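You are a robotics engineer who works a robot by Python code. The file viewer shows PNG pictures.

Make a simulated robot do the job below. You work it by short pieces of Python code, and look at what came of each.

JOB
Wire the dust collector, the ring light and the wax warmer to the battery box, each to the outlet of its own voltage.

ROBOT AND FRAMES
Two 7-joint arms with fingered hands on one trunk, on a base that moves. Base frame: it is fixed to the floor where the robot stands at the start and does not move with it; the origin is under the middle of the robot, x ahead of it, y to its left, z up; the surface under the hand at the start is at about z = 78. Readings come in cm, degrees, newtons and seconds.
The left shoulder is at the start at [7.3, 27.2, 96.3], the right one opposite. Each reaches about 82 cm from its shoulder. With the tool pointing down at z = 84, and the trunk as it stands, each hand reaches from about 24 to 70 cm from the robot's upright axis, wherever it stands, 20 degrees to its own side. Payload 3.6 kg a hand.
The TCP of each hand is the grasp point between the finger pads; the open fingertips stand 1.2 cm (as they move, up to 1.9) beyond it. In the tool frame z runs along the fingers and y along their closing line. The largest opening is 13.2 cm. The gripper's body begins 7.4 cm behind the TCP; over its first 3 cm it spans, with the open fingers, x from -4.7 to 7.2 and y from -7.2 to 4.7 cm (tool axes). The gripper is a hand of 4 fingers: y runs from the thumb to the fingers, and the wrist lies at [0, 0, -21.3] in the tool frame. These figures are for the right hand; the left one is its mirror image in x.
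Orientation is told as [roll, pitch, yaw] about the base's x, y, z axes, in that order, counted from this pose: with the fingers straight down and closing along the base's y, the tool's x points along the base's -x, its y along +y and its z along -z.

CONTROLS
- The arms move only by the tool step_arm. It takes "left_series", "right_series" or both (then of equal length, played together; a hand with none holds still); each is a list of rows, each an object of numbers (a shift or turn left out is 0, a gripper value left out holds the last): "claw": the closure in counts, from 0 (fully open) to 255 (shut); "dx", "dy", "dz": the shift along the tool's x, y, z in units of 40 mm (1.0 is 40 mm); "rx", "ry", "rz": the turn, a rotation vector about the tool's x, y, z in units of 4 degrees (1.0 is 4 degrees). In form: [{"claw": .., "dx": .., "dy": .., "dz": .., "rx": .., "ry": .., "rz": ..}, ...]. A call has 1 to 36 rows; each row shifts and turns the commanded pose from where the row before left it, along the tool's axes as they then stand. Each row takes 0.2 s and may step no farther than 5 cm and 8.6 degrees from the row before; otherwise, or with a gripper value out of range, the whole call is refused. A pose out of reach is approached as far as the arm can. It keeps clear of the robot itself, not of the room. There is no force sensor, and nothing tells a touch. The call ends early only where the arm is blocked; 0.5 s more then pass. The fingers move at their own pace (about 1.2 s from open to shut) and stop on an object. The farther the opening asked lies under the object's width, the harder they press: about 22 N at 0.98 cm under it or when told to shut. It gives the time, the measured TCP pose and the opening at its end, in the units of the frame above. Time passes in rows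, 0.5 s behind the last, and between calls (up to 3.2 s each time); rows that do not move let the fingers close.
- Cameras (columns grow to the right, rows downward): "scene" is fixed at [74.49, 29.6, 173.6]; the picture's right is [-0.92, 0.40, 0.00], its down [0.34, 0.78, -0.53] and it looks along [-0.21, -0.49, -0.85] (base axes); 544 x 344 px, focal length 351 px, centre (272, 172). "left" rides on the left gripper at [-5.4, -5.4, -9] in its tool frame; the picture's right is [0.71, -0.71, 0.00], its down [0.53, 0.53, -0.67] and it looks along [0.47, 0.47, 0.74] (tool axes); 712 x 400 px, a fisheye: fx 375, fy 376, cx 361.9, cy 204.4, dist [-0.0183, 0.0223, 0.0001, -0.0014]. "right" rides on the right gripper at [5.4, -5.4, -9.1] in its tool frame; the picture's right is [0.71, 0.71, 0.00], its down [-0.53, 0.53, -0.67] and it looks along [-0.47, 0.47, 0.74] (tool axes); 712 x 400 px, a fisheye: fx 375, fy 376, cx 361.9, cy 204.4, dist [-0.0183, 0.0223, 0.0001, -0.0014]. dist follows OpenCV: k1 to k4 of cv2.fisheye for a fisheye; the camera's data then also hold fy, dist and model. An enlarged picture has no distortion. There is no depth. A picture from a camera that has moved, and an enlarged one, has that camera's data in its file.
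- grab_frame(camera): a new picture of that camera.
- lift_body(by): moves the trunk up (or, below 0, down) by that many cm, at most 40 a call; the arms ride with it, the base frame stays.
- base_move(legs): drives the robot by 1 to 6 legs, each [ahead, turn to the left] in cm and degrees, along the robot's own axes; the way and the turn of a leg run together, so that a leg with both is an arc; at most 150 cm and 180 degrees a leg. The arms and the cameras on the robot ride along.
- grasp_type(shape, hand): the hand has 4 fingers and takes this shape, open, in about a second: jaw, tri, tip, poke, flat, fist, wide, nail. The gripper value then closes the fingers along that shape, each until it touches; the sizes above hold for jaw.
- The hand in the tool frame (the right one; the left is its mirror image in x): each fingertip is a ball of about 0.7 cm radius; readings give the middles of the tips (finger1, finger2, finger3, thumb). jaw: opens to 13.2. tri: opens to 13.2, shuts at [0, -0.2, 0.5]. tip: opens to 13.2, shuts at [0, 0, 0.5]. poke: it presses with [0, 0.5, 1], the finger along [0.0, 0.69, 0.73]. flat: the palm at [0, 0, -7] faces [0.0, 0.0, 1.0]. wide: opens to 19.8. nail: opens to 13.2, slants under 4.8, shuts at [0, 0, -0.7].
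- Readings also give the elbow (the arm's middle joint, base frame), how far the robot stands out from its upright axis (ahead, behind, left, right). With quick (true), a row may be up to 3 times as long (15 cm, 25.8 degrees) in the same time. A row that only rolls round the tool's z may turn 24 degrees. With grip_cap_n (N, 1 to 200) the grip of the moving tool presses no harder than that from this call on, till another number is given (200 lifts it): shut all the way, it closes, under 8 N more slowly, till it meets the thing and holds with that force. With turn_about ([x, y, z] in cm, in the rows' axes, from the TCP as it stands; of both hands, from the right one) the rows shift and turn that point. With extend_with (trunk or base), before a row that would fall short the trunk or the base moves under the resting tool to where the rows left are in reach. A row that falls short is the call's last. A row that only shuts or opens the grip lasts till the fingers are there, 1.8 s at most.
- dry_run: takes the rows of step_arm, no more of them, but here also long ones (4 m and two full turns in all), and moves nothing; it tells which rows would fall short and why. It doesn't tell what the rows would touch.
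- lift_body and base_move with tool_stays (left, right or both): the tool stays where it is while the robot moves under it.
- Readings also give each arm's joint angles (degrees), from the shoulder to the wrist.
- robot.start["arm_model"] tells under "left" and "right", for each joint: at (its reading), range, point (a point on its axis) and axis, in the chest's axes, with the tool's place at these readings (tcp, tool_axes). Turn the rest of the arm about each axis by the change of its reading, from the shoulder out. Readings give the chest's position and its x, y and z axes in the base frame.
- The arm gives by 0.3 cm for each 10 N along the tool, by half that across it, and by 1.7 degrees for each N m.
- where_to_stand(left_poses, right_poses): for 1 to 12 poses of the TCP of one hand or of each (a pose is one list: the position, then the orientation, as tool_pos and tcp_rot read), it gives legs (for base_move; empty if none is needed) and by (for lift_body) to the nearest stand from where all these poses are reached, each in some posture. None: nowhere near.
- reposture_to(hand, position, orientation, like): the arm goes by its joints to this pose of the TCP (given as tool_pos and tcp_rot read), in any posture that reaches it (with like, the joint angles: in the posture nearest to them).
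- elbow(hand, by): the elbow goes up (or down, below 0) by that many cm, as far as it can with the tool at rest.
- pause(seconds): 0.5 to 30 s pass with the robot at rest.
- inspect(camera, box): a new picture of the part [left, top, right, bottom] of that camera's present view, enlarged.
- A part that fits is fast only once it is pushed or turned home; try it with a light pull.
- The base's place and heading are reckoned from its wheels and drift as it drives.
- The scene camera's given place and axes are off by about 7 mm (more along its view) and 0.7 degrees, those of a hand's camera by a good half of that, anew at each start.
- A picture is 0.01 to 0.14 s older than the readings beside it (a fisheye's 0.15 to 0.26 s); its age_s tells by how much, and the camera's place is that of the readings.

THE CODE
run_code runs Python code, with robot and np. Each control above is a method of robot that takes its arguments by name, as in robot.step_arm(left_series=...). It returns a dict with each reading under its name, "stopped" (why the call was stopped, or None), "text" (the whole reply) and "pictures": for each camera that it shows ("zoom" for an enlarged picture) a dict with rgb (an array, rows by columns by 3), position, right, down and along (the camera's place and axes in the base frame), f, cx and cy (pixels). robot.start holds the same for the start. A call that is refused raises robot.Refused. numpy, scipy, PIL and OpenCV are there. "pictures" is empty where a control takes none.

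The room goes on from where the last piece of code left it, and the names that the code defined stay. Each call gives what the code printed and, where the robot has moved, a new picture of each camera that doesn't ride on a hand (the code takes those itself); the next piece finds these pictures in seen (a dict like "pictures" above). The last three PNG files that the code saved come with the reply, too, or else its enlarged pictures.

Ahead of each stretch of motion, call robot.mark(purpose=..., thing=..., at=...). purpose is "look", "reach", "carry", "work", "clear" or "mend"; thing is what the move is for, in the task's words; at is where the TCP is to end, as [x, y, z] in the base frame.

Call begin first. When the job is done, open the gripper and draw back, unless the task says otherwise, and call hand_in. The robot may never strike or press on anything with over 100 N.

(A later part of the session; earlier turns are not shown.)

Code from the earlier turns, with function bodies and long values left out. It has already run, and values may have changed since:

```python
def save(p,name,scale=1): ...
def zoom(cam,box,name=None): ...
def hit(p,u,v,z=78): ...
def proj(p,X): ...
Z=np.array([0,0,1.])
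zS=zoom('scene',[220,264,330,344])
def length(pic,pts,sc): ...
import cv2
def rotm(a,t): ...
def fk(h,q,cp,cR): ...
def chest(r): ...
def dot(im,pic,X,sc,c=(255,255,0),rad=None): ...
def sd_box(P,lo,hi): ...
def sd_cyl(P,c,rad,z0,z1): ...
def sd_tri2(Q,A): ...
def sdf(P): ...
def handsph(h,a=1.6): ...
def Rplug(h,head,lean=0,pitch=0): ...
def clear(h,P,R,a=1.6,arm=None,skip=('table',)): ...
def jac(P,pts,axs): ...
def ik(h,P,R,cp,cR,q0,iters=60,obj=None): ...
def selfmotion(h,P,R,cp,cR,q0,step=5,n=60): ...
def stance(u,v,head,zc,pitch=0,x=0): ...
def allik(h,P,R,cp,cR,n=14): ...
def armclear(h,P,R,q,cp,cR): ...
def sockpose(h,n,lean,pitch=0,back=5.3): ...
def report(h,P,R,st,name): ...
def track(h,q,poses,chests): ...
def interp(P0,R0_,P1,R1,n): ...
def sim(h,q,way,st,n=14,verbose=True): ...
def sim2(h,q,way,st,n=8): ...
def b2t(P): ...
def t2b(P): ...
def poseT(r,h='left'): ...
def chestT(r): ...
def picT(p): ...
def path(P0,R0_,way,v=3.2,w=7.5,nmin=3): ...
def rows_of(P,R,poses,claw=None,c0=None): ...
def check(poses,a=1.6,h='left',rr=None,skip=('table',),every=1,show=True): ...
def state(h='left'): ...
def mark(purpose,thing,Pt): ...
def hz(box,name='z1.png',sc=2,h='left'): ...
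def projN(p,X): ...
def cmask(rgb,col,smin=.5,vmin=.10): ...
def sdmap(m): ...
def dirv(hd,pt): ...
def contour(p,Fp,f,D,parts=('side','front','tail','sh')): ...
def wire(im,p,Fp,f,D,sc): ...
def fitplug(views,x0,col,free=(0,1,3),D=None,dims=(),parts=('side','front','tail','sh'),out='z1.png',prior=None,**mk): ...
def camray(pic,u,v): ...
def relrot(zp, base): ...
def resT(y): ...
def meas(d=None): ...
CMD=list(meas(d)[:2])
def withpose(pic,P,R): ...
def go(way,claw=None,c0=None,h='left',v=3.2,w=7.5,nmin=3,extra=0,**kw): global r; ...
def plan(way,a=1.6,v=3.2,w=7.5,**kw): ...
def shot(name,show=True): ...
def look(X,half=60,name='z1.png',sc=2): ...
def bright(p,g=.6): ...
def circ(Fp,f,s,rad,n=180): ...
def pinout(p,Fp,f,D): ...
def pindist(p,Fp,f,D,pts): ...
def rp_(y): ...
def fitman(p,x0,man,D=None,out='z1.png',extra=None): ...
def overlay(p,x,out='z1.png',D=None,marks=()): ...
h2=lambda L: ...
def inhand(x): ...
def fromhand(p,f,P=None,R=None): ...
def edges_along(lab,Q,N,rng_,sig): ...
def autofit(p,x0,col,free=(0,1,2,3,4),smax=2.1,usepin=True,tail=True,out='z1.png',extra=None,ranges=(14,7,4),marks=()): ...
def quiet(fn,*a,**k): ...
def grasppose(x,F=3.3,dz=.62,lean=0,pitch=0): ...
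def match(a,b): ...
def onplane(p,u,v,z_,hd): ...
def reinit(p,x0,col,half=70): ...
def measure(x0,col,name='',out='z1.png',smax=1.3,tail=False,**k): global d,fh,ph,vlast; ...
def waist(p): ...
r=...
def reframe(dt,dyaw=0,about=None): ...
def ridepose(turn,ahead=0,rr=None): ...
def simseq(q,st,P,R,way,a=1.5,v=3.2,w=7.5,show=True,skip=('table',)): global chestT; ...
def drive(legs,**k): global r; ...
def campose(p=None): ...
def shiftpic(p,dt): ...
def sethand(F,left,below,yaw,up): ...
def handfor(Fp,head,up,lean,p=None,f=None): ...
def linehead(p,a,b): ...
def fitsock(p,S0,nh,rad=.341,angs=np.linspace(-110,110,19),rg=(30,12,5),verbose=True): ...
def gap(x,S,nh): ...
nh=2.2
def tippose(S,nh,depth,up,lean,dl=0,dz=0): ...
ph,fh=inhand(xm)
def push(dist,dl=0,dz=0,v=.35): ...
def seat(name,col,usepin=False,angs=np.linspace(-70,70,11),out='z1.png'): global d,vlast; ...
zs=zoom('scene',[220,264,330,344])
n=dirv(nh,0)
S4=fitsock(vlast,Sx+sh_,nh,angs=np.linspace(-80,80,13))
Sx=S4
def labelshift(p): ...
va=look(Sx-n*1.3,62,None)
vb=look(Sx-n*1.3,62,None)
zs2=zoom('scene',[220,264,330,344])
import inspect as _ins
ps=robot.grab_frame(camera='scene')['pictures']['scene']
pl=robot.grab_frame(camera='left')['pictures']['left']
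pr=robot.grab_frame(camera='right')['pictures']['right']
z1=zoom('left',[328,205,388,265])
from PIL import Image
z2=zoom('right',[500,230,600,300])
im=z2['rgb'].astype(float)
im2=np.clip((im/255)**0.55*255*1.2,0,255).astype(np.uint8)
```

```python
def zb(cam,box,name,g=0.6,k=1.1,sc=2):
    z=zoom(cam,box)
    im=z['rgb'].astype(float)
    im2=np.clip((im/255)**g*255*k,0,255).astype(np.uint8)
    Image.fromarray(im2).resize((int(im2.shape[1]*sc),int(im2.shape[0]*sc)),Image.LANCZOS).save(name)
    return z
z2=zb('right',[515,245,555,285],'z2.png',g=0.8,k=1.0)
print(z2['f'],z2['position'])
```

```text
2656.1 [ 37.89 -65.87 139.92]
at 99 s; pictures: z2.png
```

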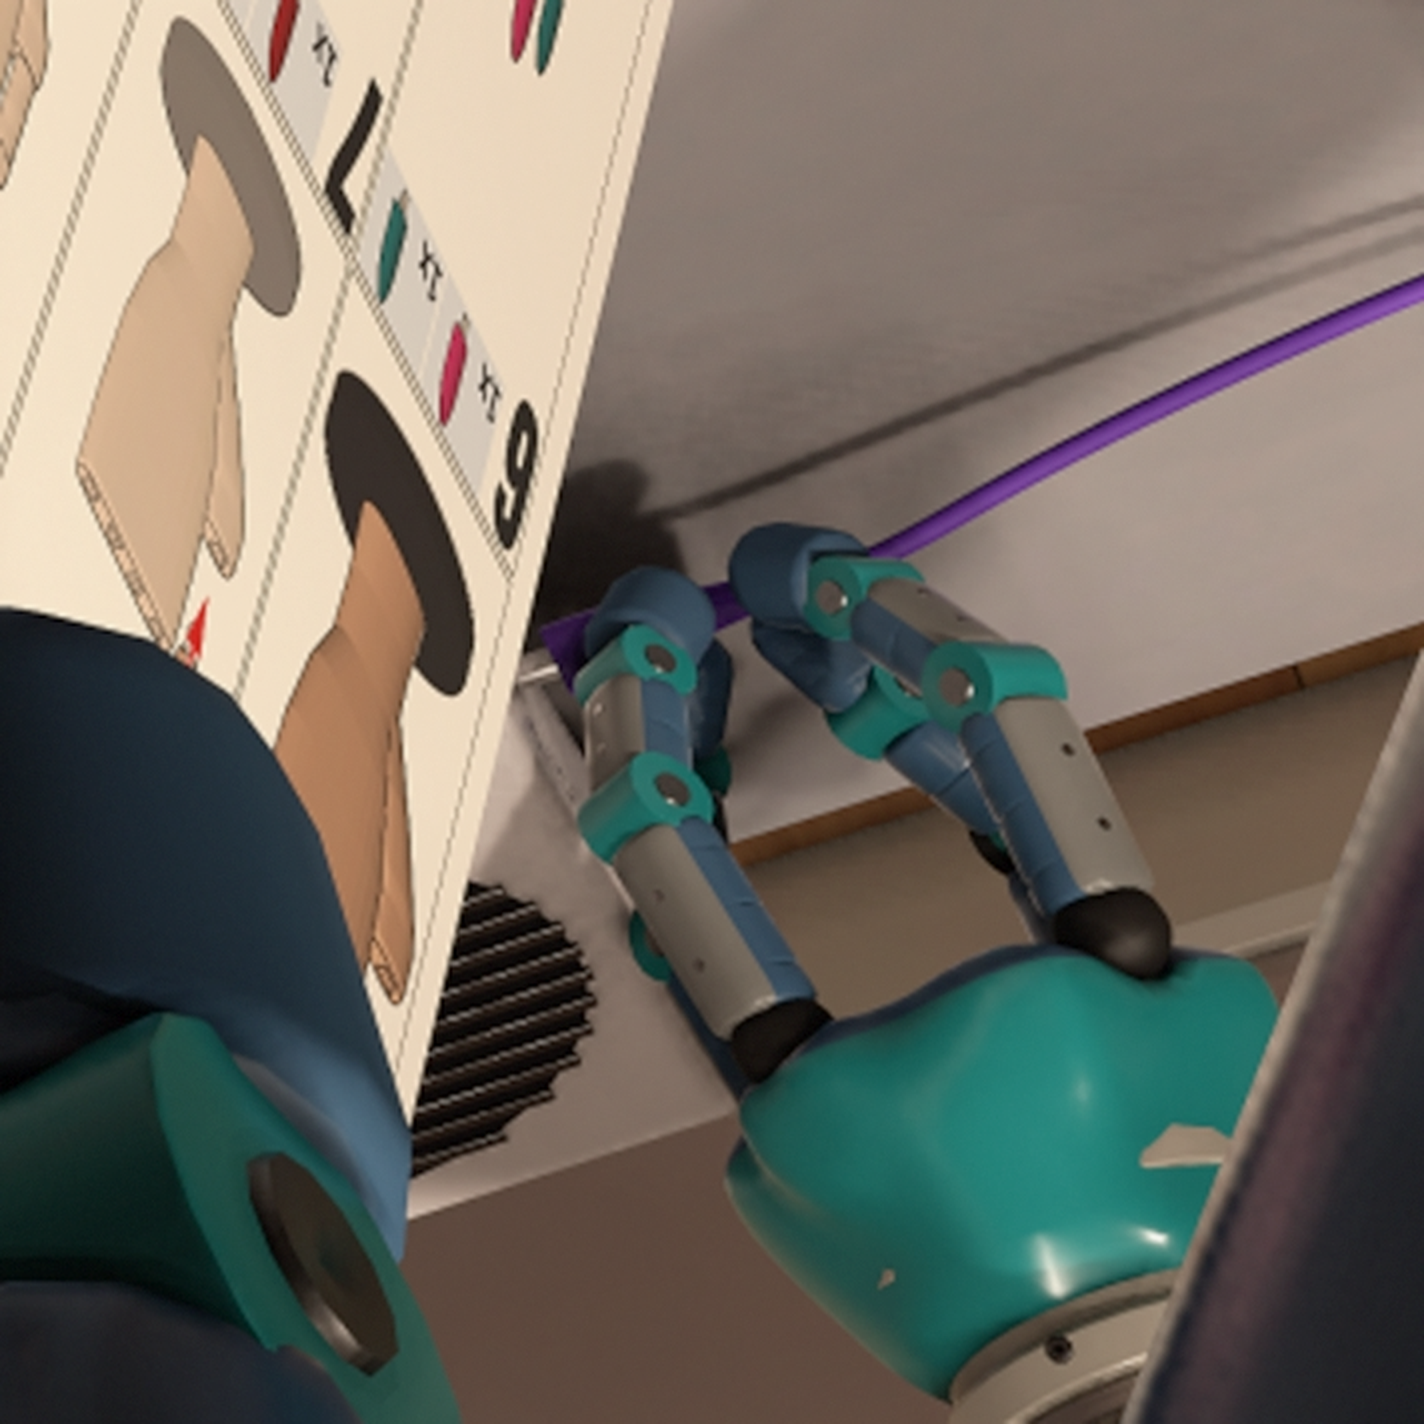

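```python
zN=zoom('scene',[220,264,330,344])
a_=zS['rgb']; b_=zN['rgb']
print(a_.shape,b_.shape)
ov=np.stack([a_.mean(2),b_.mean(2),b_.mean(2)],2).astype(np.uint8)
Image.fromarray(np.concatenate([a_,b_],0)).resize((a_.shape[1]*2,a_.shape[0]*4),Image.LANCZOS).save('z1.png')
Image.fromarray(ov).resize((a_.shape[1]*2,a_.shape[0]*2),Image.LANCZOS).save('z2.png')
z3=zb('left',[380,250,500,370],'z3.png',g=0.6)
```

```text
(344, 544, 3) (344, 544, 3)
at 99 s; pictures: z1.png, z2.png, z3.png
```

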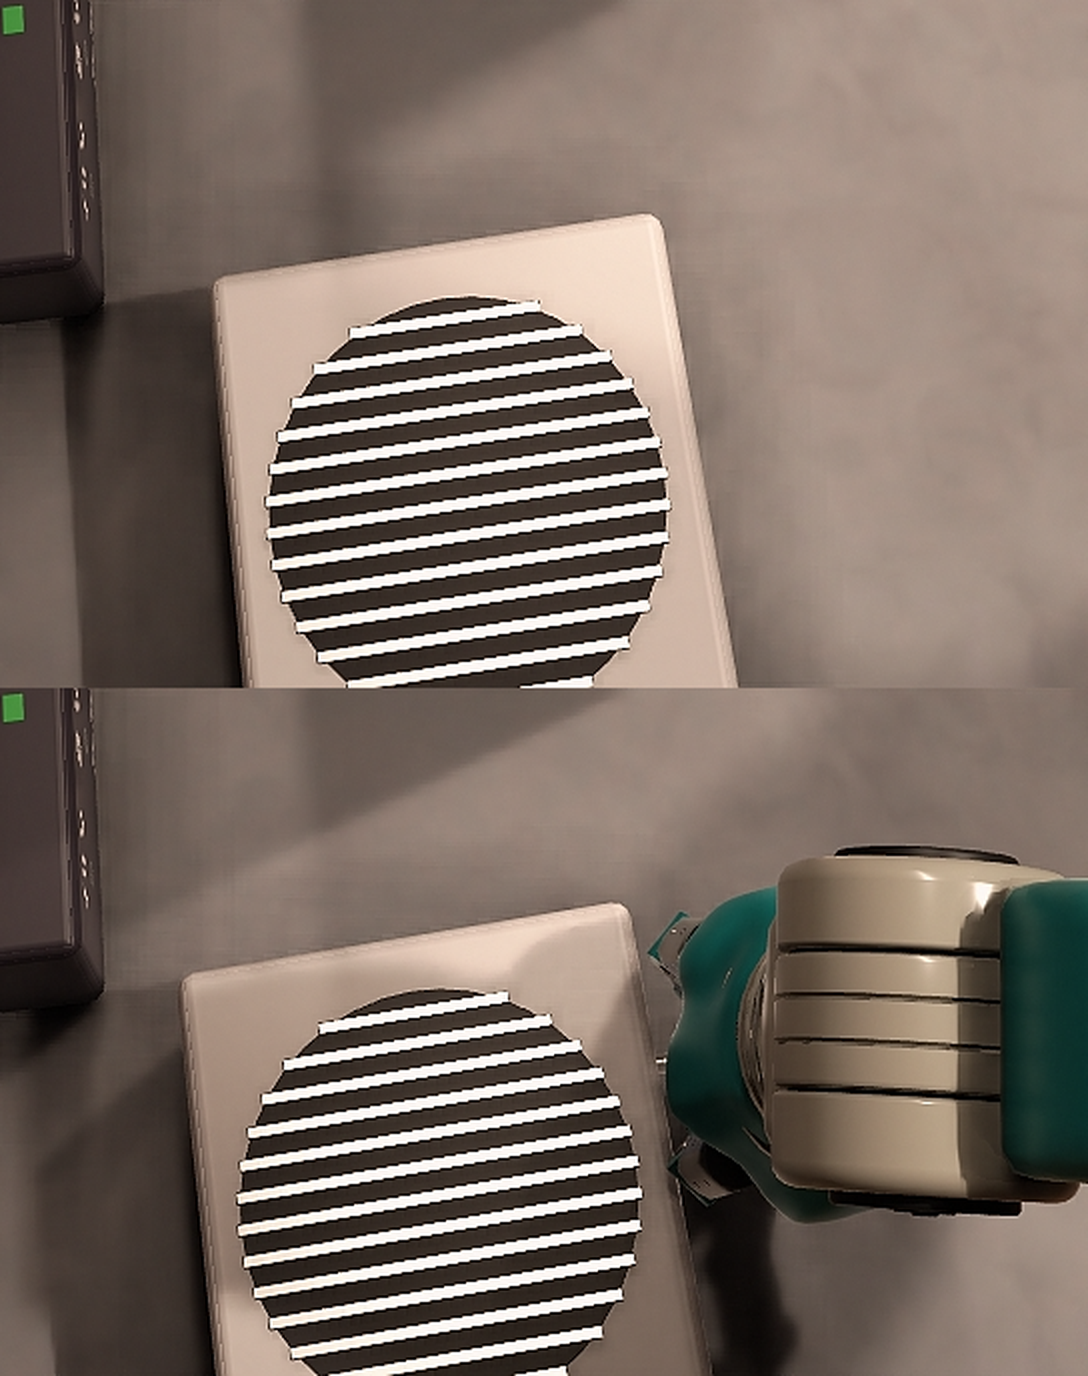

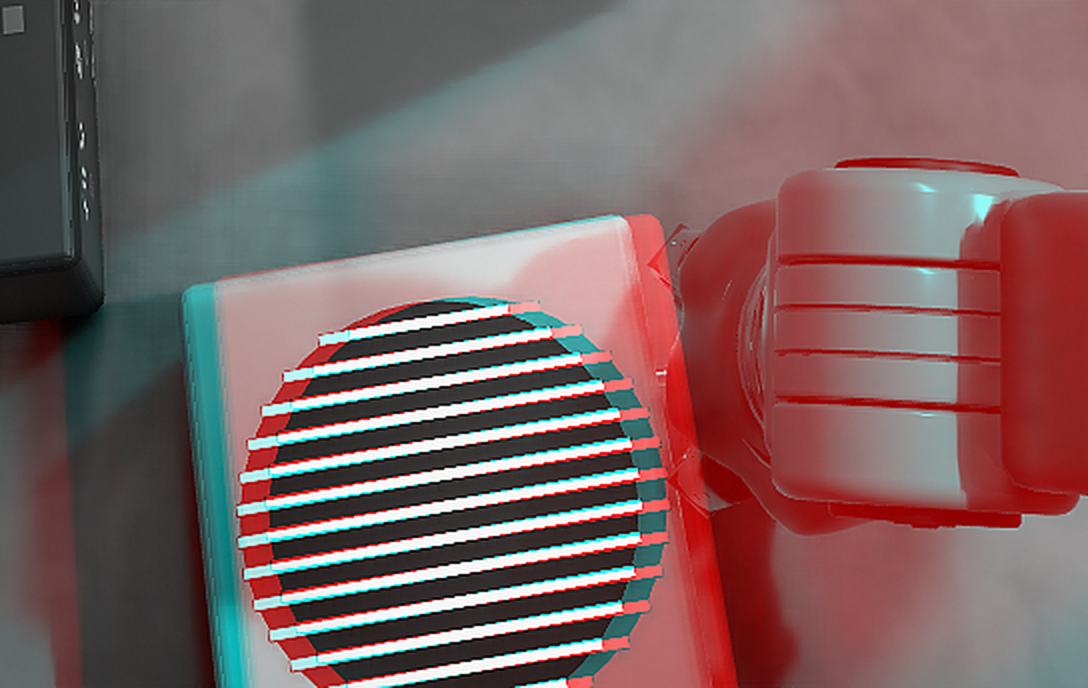

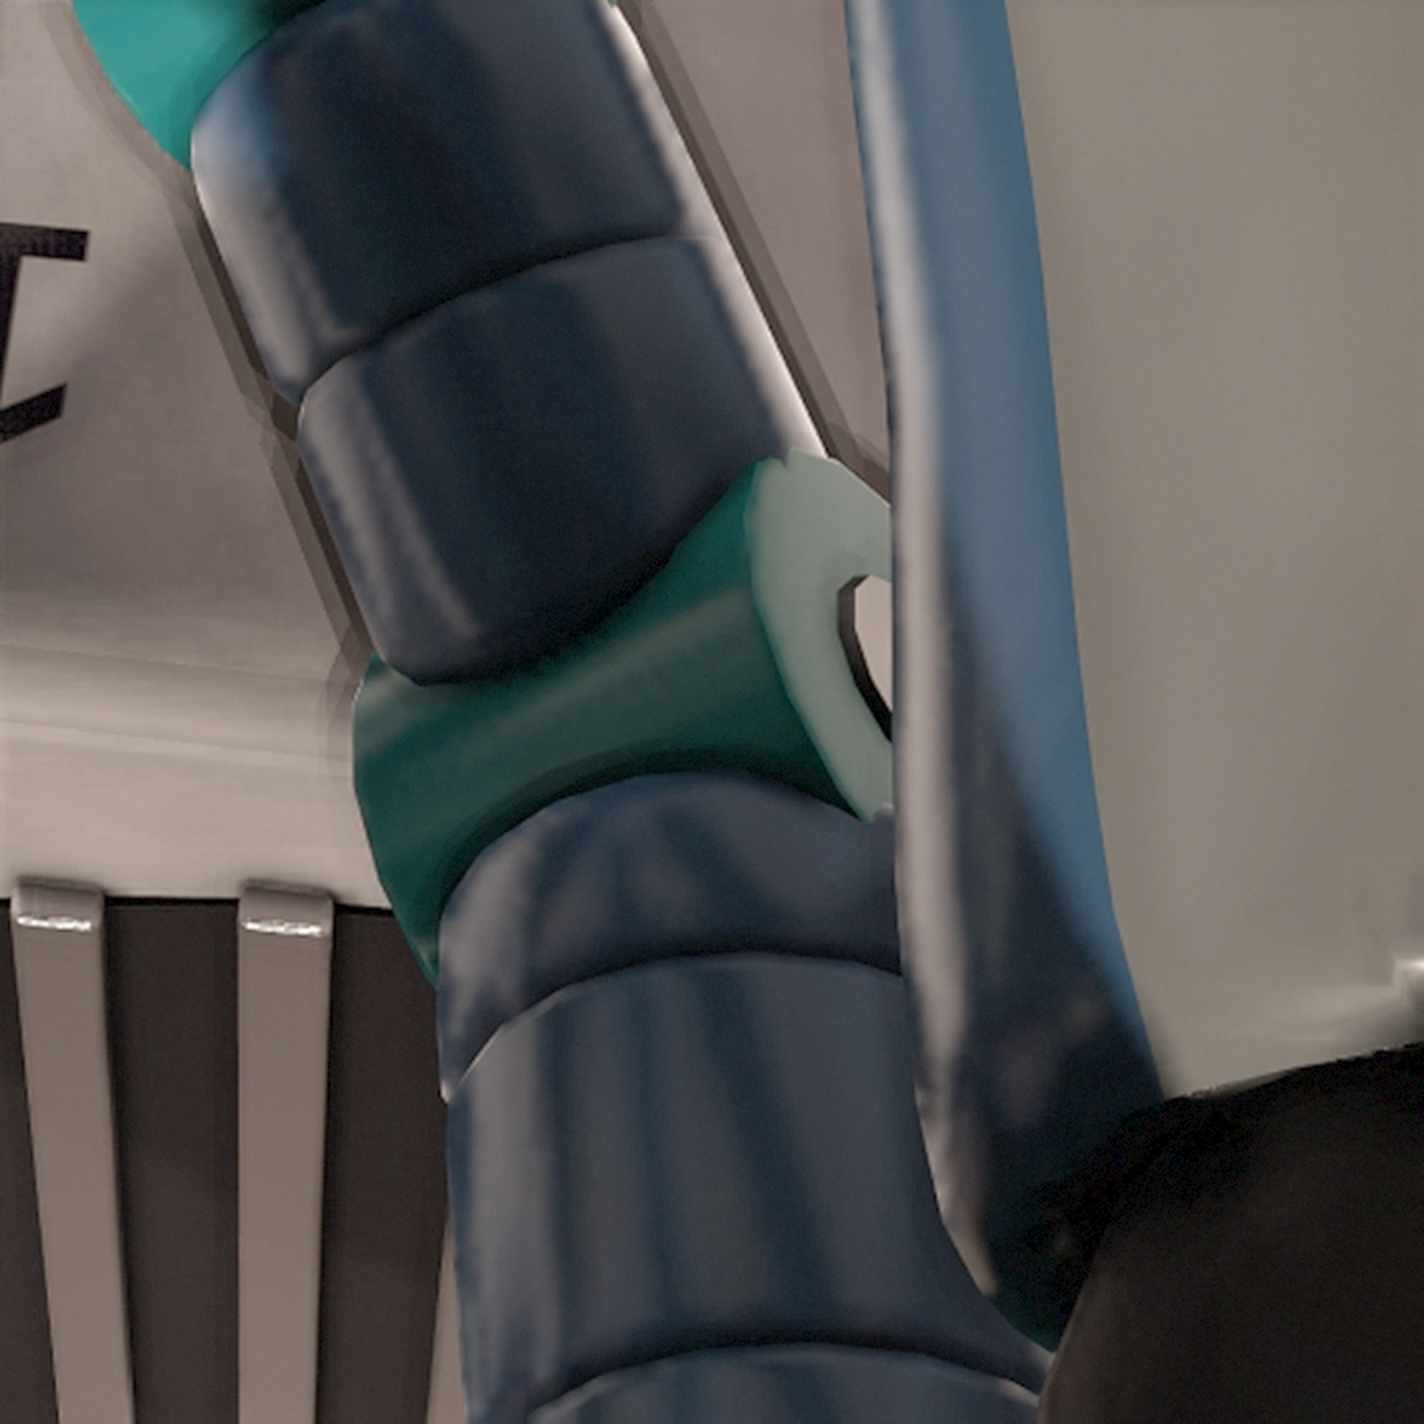

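```python
np.set_printoptions(precision=2,suppress=True)
print(CMD)
print(Rplug('left',0,0,10), Rplug('left',0,10,0))
from scipy.spatial.transform import Rotation as Rot
def hlp(R):
    # heading, lean, pitch of a left hand pose
    from scipy.optimize import least_squares
    f=lambda a: Rot.from_matrix(Rplug('left',*a).T@R).as_rotvec()
    return least_squares(f,[0,0,0]).x
print(hlp(CMD[1]))
print(poseT(r,'left'))
print(hlp(poseT(r,'left')[1]))
import dis,types
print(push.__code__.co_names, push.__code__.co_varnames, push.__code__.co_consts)
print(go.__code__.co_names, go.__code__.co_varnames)
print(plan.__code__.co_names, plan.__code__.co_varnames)
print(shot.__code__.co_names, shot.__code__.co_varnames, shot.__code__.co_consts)
```

```text
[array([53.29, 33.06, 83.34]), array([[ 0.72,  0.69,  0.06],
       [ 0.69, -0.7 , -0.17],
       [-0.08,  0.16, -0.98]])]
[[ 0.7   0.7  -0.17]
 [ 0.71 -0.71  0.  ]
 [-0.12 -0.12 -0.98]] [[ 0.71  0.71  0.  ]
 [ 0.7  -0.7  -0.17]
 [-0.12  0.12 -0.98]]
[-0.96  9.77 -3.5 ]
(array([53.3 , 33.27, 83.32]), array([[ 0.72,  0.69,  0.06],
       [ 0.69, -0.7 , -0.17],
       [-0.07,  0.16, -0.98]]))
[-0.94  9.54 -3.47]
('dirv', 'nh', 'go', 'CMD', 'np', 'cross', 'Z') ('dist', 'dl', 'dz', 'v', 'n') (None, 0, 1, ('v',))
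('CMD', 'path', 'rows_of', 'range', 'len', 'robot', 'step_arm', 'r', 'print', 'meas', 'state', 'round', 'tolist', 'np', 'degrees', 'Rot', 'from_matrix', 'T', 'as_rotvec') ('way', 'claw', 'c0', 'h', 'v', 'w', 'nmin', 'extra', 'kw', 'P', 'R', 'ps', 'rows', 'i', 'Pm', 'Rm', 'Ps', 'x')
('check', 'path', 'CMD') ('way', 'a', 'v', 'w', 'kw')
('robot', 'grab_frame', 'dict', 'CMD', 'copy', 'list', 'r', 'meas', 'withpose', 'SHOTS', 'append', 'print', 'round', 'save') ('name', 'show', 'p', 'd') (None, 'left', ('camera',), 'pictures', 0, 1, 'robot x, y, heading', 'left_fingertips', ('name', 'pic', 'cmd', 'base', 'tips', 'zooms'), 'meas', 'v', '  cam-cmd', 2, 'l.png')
at 99 s; pictures: none, as the robot has not moved
```

```python
FW=np.array([1,1,0])/2**.5
pinchT=0.9*FW+np.array([0,0,1.15])
def about_pinch(adv,lean,pitch,head=None,dl=0,dz=0,base=None):
    P,R=base if base is not None else CMD
    h0=hlp(R)[0] if head is None else head
    Pp=P+R@pinchT
    n_=np.array([np.cos(np.radians(nh)),np.sin(np.radians(nh)),0]); l_=np.array([-n_[1],n_[0],0])
    R2=Rplug('left',h0,lean,pitch)
    return (Pp+adv*n_+dl*l_+np.array([0,0,dz])-R2@pinchT,R2)
wA=about_pinch(0.25,3,-5); wB=about_pinch(0.55,3,-10); wC=about_pinch(0.9,3,-15)
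print(wA[0],wB[0],wC[0])
plan([wA,wB,wC])
```

```text
[53.51 32.94 83.32] [53.72 32.95 83.23] [53.99 32.96 83.13]
rows 5 ikerr 0.0 limit margin 6 q [ 105.   47. -141.   91.  -63.   20.  163.] elbow [ 31.  39. 126.] [(0.3, ('dust', 'fing'), 0), (5.0, ('dust', 'palm'), 0), (10.6, ('poster', 'fing'), 1), (10.9, ('poster', 'palm'), 1), (11.4, ('dust', 'cam'), 0)]
at 99 s; pictures: none, as the robot has not moved
```

```python
mark('work','dust collector plug',wB[0])
go([wA,wB],v=0.3,w=2.5)
d=shot('d10',show=False)
z1=zb('left',[318,175,398,275],'z1.png',g=0.55,k=1.2,sc=1.5)
z2=zb('right',[515,245,555,285],'z2.png',g=0.8,k=1.0,sc=1.5)
zN=zoom('scene',[220,264,330,344]); Image.fromarray(zN['rgb']).resize((1088,688),Image.LANCZOS).save('z3.png')
```

```text
t 100.8 stopped None P [53.75 33.23 83.03] head -0.8 nose-up 9.6 up [-0.17  0.05  0.98] w 1.25 q [102.6, 47.6, -136.0, 87.2, -58.5, 29.4, 156.3] elbow [ 31.1  39.2 125.5]
  cmd [53.72 32.95 83.23] read-cmd [[0.03, 0.28, -0.2], [0.06, 0.2, -0.01]] rot [ 0.1   0.35 -0.37]
  cam-cmd [ 0.01  0.14 -0.05]
at 101 s; pictures: scene, z1.png, z2.png, z3.png
```

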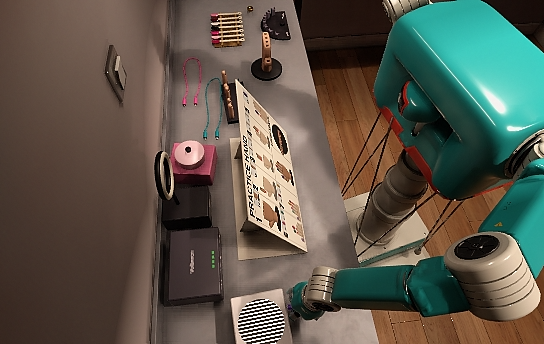

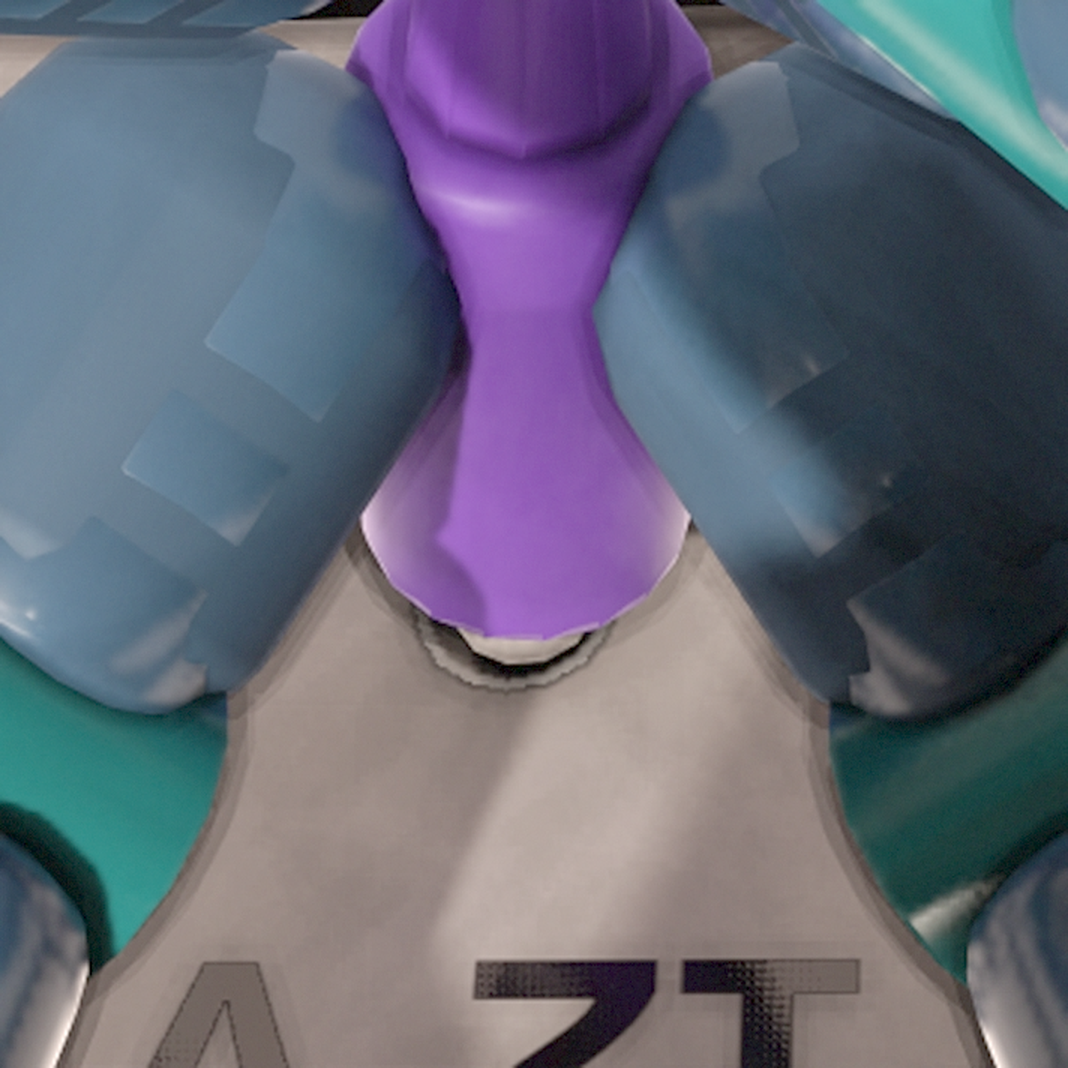

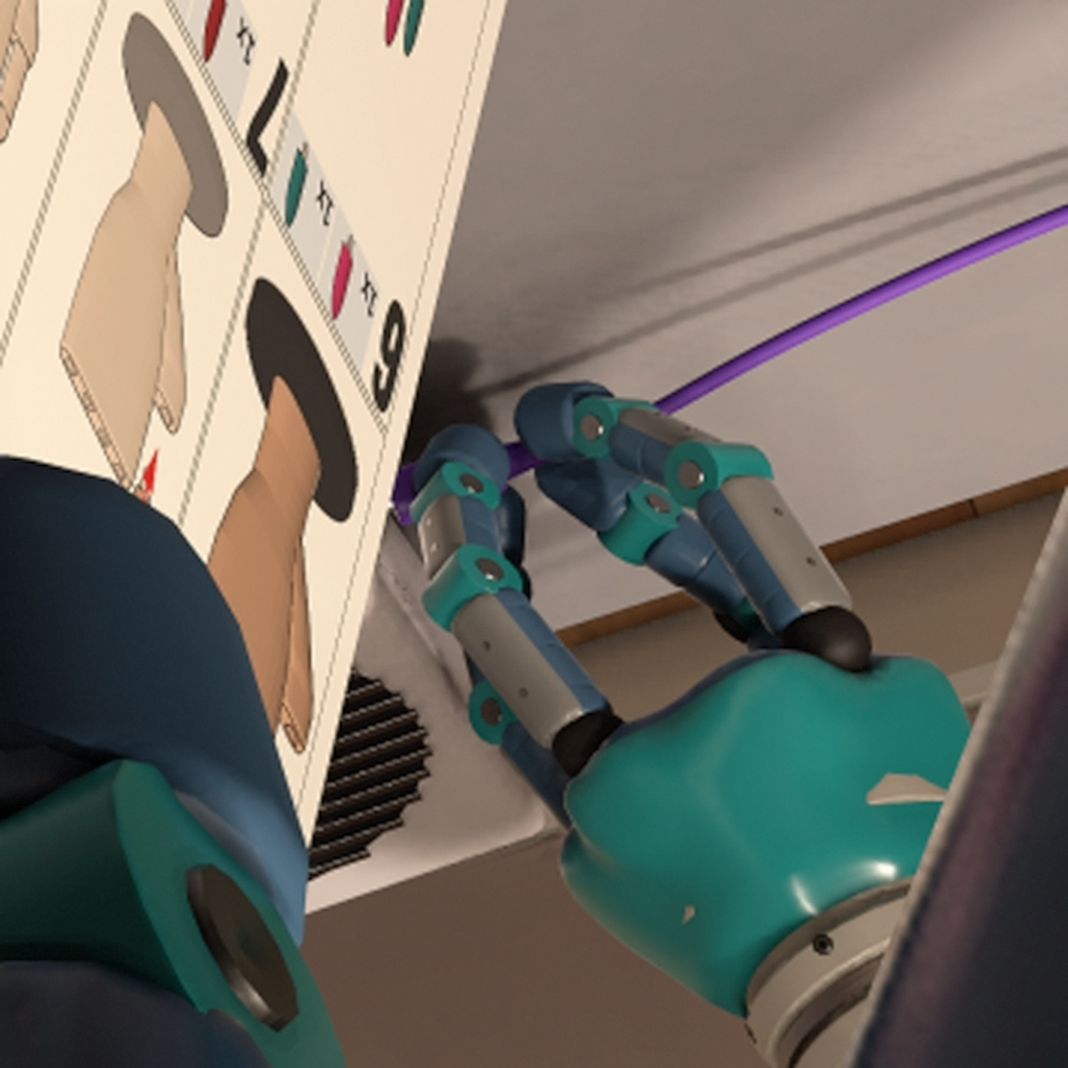

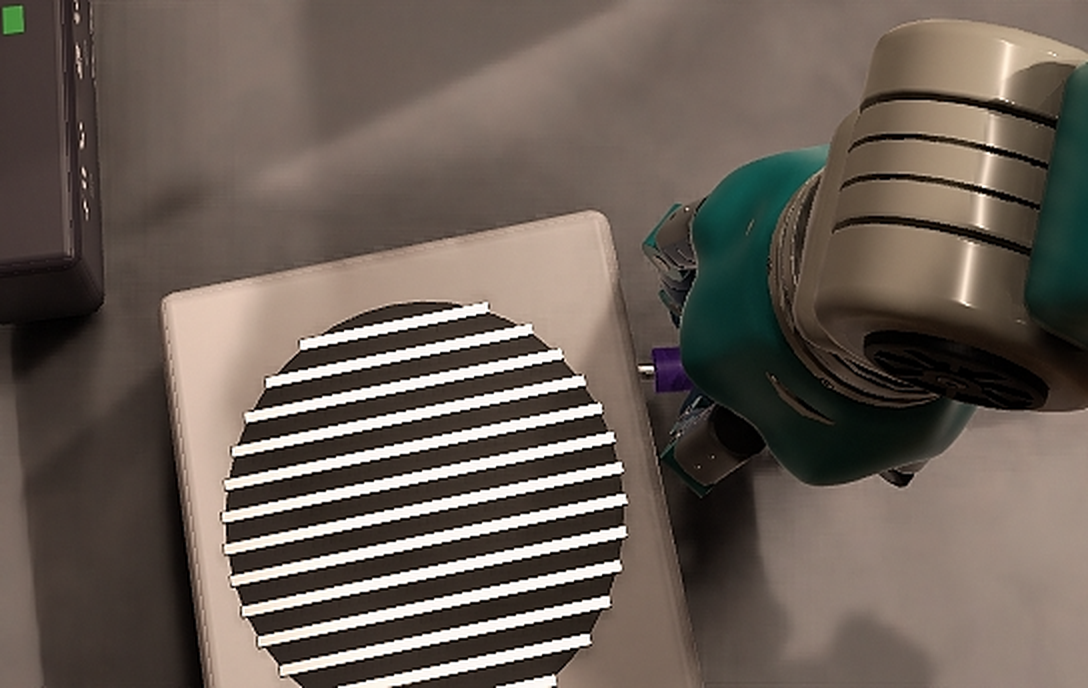

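```python
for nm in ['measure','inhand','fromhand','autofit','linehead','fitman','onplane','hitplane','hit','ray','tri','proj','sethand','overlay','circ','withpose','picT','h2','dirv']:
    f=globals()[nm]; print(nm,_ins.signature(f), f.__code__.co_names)
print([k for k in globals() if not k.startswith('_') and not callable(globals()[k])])
pl=d['pic']; save(d['v'],'l.png',2)
zq=zb('scene',[250,280,320,330],'z3.png',g=0.8,k=1.0,sc=2.5)
```

```text
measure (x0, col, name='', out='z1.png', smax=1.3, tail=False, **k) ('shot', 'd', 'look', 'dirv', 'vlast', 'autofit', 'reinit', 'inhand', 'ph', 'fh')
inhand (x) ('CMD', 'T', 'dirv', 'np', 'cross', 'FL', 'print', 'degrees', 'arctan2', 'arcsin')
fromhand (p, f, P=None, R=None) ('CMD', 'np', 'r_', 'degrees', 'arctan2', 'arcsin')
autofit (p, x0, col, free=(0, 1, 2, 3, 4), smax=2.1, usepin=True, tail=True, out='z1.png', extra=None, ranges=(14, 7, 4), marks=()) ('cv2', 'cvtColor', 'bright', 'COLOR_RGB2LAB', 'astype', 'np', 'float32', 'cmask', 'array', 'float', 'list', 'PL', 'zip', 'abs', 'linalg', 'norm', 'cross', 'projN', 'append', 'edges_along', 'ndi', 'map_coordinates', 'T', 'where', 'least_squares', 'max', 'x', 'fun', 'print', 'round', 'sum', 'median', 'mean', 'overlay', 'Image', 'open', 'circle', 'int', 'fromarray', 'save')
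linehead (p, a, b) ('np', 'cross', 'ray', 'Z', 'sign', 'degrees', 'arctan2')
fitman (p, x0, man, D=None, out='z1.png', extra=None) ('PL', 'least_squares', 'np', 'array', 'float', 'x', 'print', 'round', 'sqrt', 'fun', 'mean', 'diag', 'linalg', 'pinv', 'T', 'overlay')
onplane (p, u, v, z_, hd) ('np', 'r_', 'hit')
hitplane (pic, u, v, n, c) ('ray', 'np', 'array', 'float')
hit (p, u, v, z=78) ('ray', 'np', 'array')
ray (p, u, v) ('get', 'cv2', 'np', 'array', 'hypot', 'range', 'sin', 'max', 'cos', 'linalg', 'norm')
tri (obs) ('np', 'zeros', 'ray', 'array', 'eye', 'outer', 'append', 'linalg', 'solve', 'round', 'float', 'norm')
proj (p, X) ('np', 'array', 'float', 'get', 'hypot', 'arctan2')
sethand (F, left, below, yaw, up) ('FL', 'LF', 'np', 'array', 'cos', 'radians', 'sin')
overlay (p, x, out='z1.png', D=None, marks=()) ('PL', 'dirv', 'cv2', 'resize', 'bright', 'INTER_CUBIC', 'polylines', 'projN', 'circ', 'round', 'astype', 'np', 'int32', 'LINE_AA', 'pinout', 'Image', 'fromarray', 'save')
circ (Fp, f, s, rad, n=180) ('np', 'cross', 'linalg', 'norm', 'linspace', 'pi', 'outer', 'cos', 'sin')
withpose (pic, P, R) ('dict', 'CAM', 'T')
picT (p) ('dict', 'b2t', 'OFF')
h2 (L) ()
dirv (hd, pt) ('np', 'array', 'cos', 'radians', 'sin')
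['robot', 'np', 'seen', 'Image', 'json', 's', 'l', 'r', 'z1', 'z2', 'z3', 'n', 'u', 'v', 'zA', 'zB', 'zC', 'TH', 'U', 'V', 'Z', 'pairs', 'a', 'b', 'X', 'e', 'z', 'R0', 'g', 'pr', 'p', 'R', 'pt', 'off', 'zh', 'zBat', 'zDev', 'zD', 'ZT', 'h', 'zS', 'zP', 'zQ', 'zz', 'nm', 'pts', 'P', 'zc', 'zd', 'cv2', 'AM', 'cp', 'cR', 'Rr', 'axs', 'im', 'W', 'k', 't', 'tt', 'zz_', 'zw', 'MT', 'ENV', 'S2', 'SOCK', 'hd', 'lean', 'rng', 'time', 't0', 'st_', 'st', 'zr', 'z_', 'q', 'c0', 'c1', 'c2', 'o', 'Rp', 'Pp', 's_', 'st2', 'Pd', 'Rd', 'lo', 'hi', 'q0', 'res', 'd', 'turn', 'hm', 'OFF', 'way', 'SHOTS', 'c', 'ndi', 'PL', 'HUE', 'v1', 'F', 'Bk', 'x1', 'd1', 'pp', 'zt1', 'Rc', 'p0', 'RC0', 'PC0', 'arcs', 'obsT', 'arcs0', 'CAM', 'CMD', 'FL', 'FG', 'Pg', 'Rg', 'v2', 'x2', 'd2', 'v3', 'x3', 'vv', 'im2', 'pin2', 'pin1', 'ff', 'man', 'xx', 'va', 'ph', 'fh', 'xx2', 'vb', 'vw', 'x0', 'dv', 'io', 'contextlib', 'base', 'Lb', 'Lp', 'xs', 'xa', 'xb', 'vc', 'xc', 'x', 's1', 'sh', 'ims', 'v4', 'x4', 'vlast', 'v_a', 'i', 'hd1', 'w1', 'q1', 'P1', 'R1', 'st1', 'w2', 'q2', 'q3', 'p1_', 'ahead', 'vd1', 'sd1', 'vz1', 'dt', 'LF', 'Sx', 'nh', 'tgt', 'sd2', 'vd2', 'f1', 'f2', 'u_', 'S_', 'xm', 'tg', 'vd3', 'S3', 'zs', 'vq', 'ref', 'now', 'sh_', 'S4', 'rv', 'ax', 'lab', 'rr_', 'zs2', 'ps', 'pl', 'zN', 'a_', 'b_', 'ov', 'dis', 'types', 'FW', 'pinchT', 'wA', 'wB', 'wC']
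at 101 s; pictures: l.png, z3.png
```

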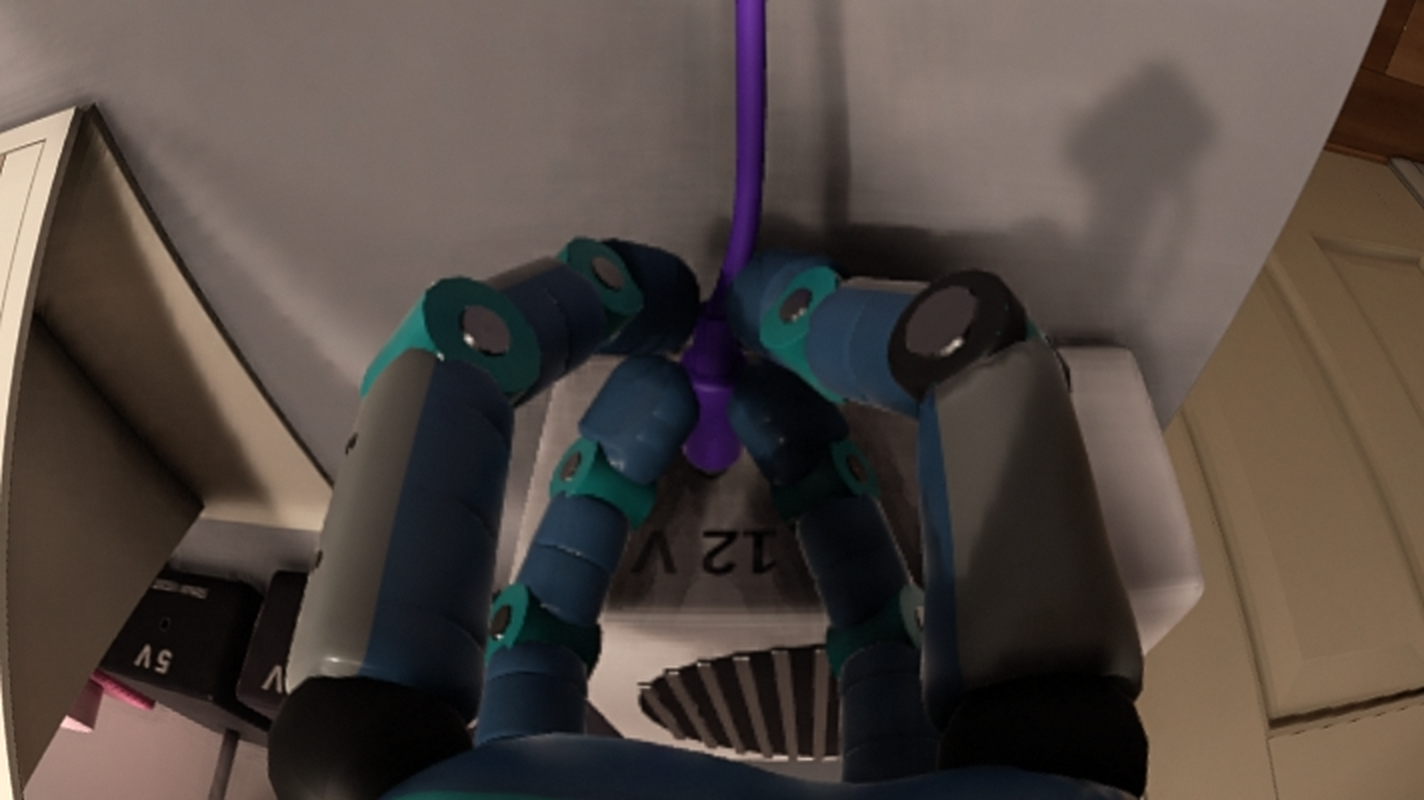

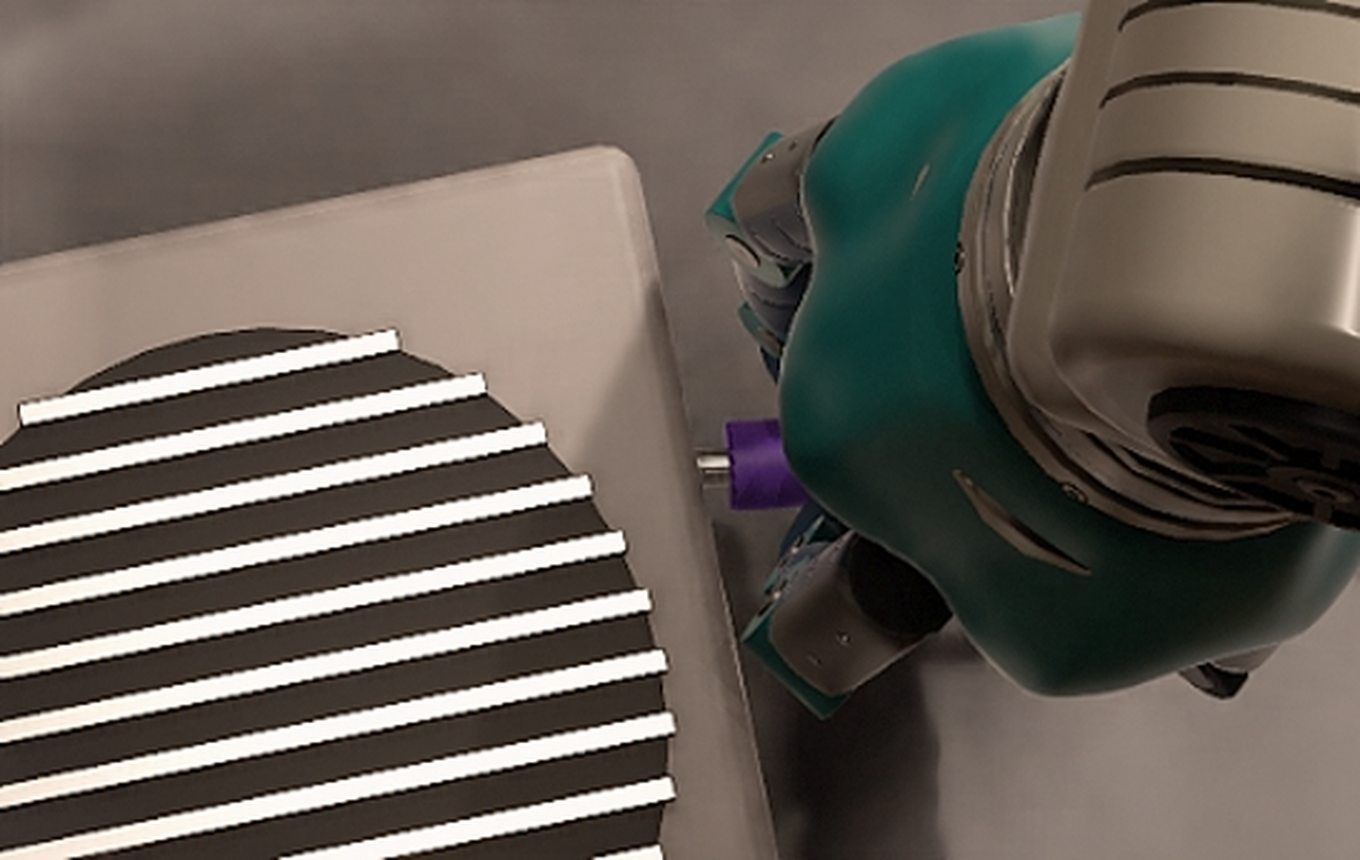

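```python
zt=picT(z2)
X0=np.array([56.3,33,82.1])
for hd_,up_ in [(0,0),(0,5),(0,10),(-3,0),(3,0)]:
    a_=np.array(proj(zt,X0)); b_=np.array(proj(zt,X0-2*dirv(hd_,up_)))
    dd=(b_-a_).ravel(); print(hd_,up_,np.degrees(np.arctan2(dd[1],dd[0])),a_*2)
zt=picT(zq)
for hd_,up_ in [(0,0),(0,10),(5,0)]:
    a_=np.array(proj(zt,X0)); b_=np.array(proj(zt,X0-2*dirv(hd_,up_)))
    dd=(b_-a_).ravel(); print('scene',hd_,up_,np.degrees(np.arctan2(dd[1],dd[0])),a_*2.5)
A=hit(zt,640/2.5,180/2.5,85.3); B=hit(zt,780/2.5,860/2.5,85.3); print(np.degrees(np.arctan2(-(B-A)[0],(B-A)[1])))
A=hit(zt,398/2.5,340/2.5,85.5); B=hit(zt,20/2.5,413/2.5,85.5); print(np.degrees(np.arctan2((B-A)[1],(B-A)[0])))
print(zt['position'])
print('left cam face heading',linehead(d['v'],(580/2,355/2),(1130/2,346/2)))
print(ph,fh)
x=measure(fromhand(ph,fh),'purple','d10b')
```

```text
0 0 -18.180459534085426 [488.95 645.6 ]
0 5 -22.237458198263866 [488.95 645.6 ]
0 10 -26.375847863449234 [488.95 645.6 ]
-3 0 -16.514217689483605 [488.95 645.6 ]
3 0 -19.858212289644467 [488.95 645.6 ]
scene 0 0 -6.521564341705004 [737.28 477.08]
scene 0 10 -4.515401292537197 [737.28 477.08]
scene 5 0 -11.811706487000727 [737.28 477.08]
4.871700449705299
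4.342664358589138
[ 62.26  50.15 174.4 ]
left cam face heading 4.081513423047569
[2.13 1.98 1.05] [0.74 0.68 0.01]
  cam-cmd [ 0.01  0.14 -0.05]
fit [58.92 32.7  81.02 -1.98  2.35] n 34 med 0.99 inl 0.59
in hand: F 4.74 left -0.05 below TCP 3.09  yaw -1.2 nose-up -7.7
at 101 s; pictures: z1.png
```

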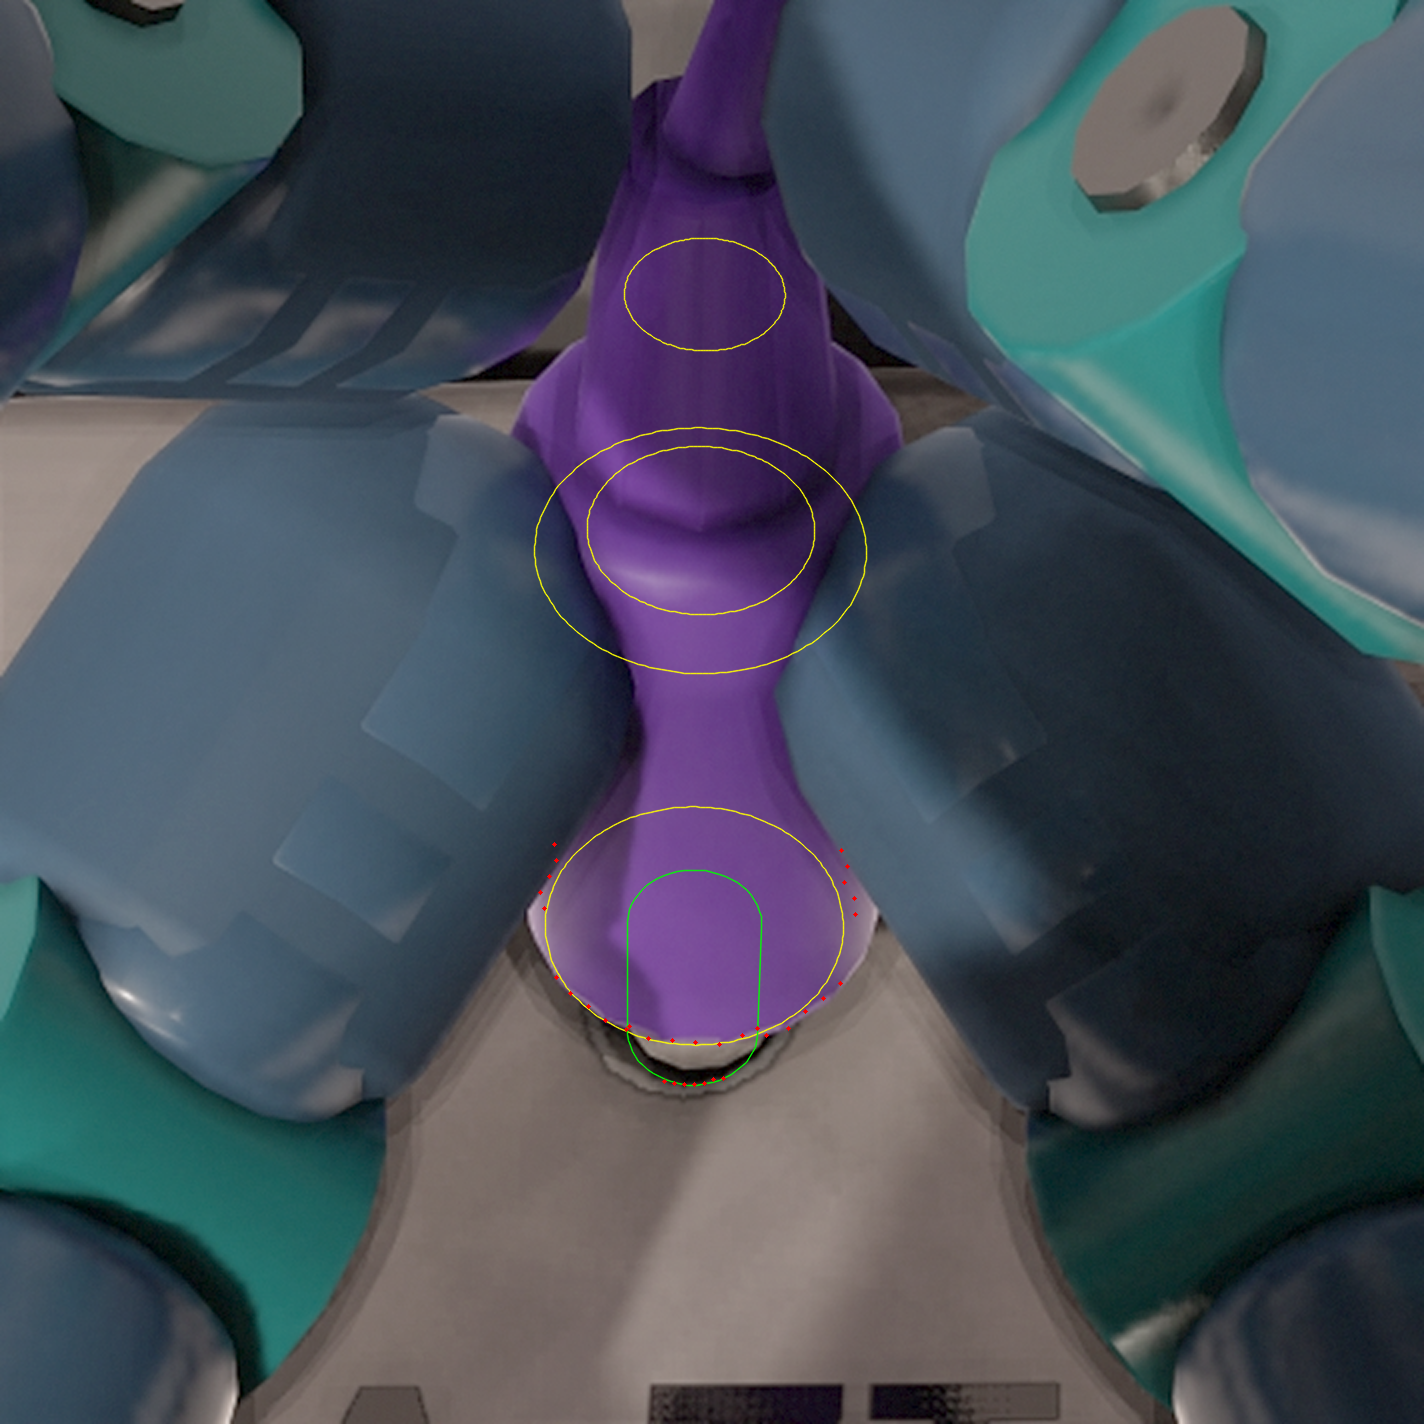

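```python
ph=np.array([2.13,1.98,1.05]); fh=np.array([0.74,0.68,0.01])
nh=4.4
mouthT=3.6*FW+np.array([0,0,1.15])
def about(ptT,adv,head,lean,pitch,dl=0,dz=0,base=None):
    P,R=base if base is not None else CMD
    Pp=P+R@ptT
    n_=np.array([np.cos(np.radians(nh)),np.sin(np.radians(nh)),0]); l_=np.array([-n_[1],n_[0],0])
    R2=Rplug('left',head,lean,pitch)
    return (Pp+adv*n_+dl*l_+np.array([0,0,dz])-R2@ptT,R2)
wA=about(mouthT,0,4.3,6,-10,dz=0.2)
print(wA[0]); plan([wA])
go([wA],v=0.3,w=2.5)
d=shot('d11',show=False)
z1=zb('left',[318,150,398,250],'z1.png',g=0.55,k=1.2,sc=1.5)
z2=zb('right',[515,245,555,285],'z2.png',g=0.8,k=1.0,sc=1.5)
zq=zb('scene',[250,280,320,330],'z3.png',g=0.8,k=1.0,sc=2.5)
```

```text
[53.72 32.63 83.43]
rows 3 ikerr 0.01 limit margin 11 q [ 103.   49. -136.   88.  -56.   28.  160.] elbow [ 31.  39. 126.] [(0.5, ('dust', 'fing'), 0), (5.4, ('dust', 'palm'), 0), (10.5, ('poster', 'fing'), 1), (11.0, ('poster', 'palm'), 0), (11.5, ('dust', 'cam'), 0)]
t 102.3 stopped None P [53.81 32.85 83.11] head 5.2 nose-up 9.6 up [-0.17  0.09  0.98] w 1.15 q [102.0, 48.6, -135.1, 87.2, -55.9, 28.7, 158.9] elbow [ 30.7  39.6 125.4]
  cmd [53.72 32.63 83.43] read-cmd [[0.09, 0.22, -0.32], [0.13, 0.14, -0.09]] rot [-0.05  0.27 -0.21]
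  cam-cmd [ 0.15  0.22 -0.09]
at 102 s; pictures: scene, z1.png, z2.png, z3.png
```

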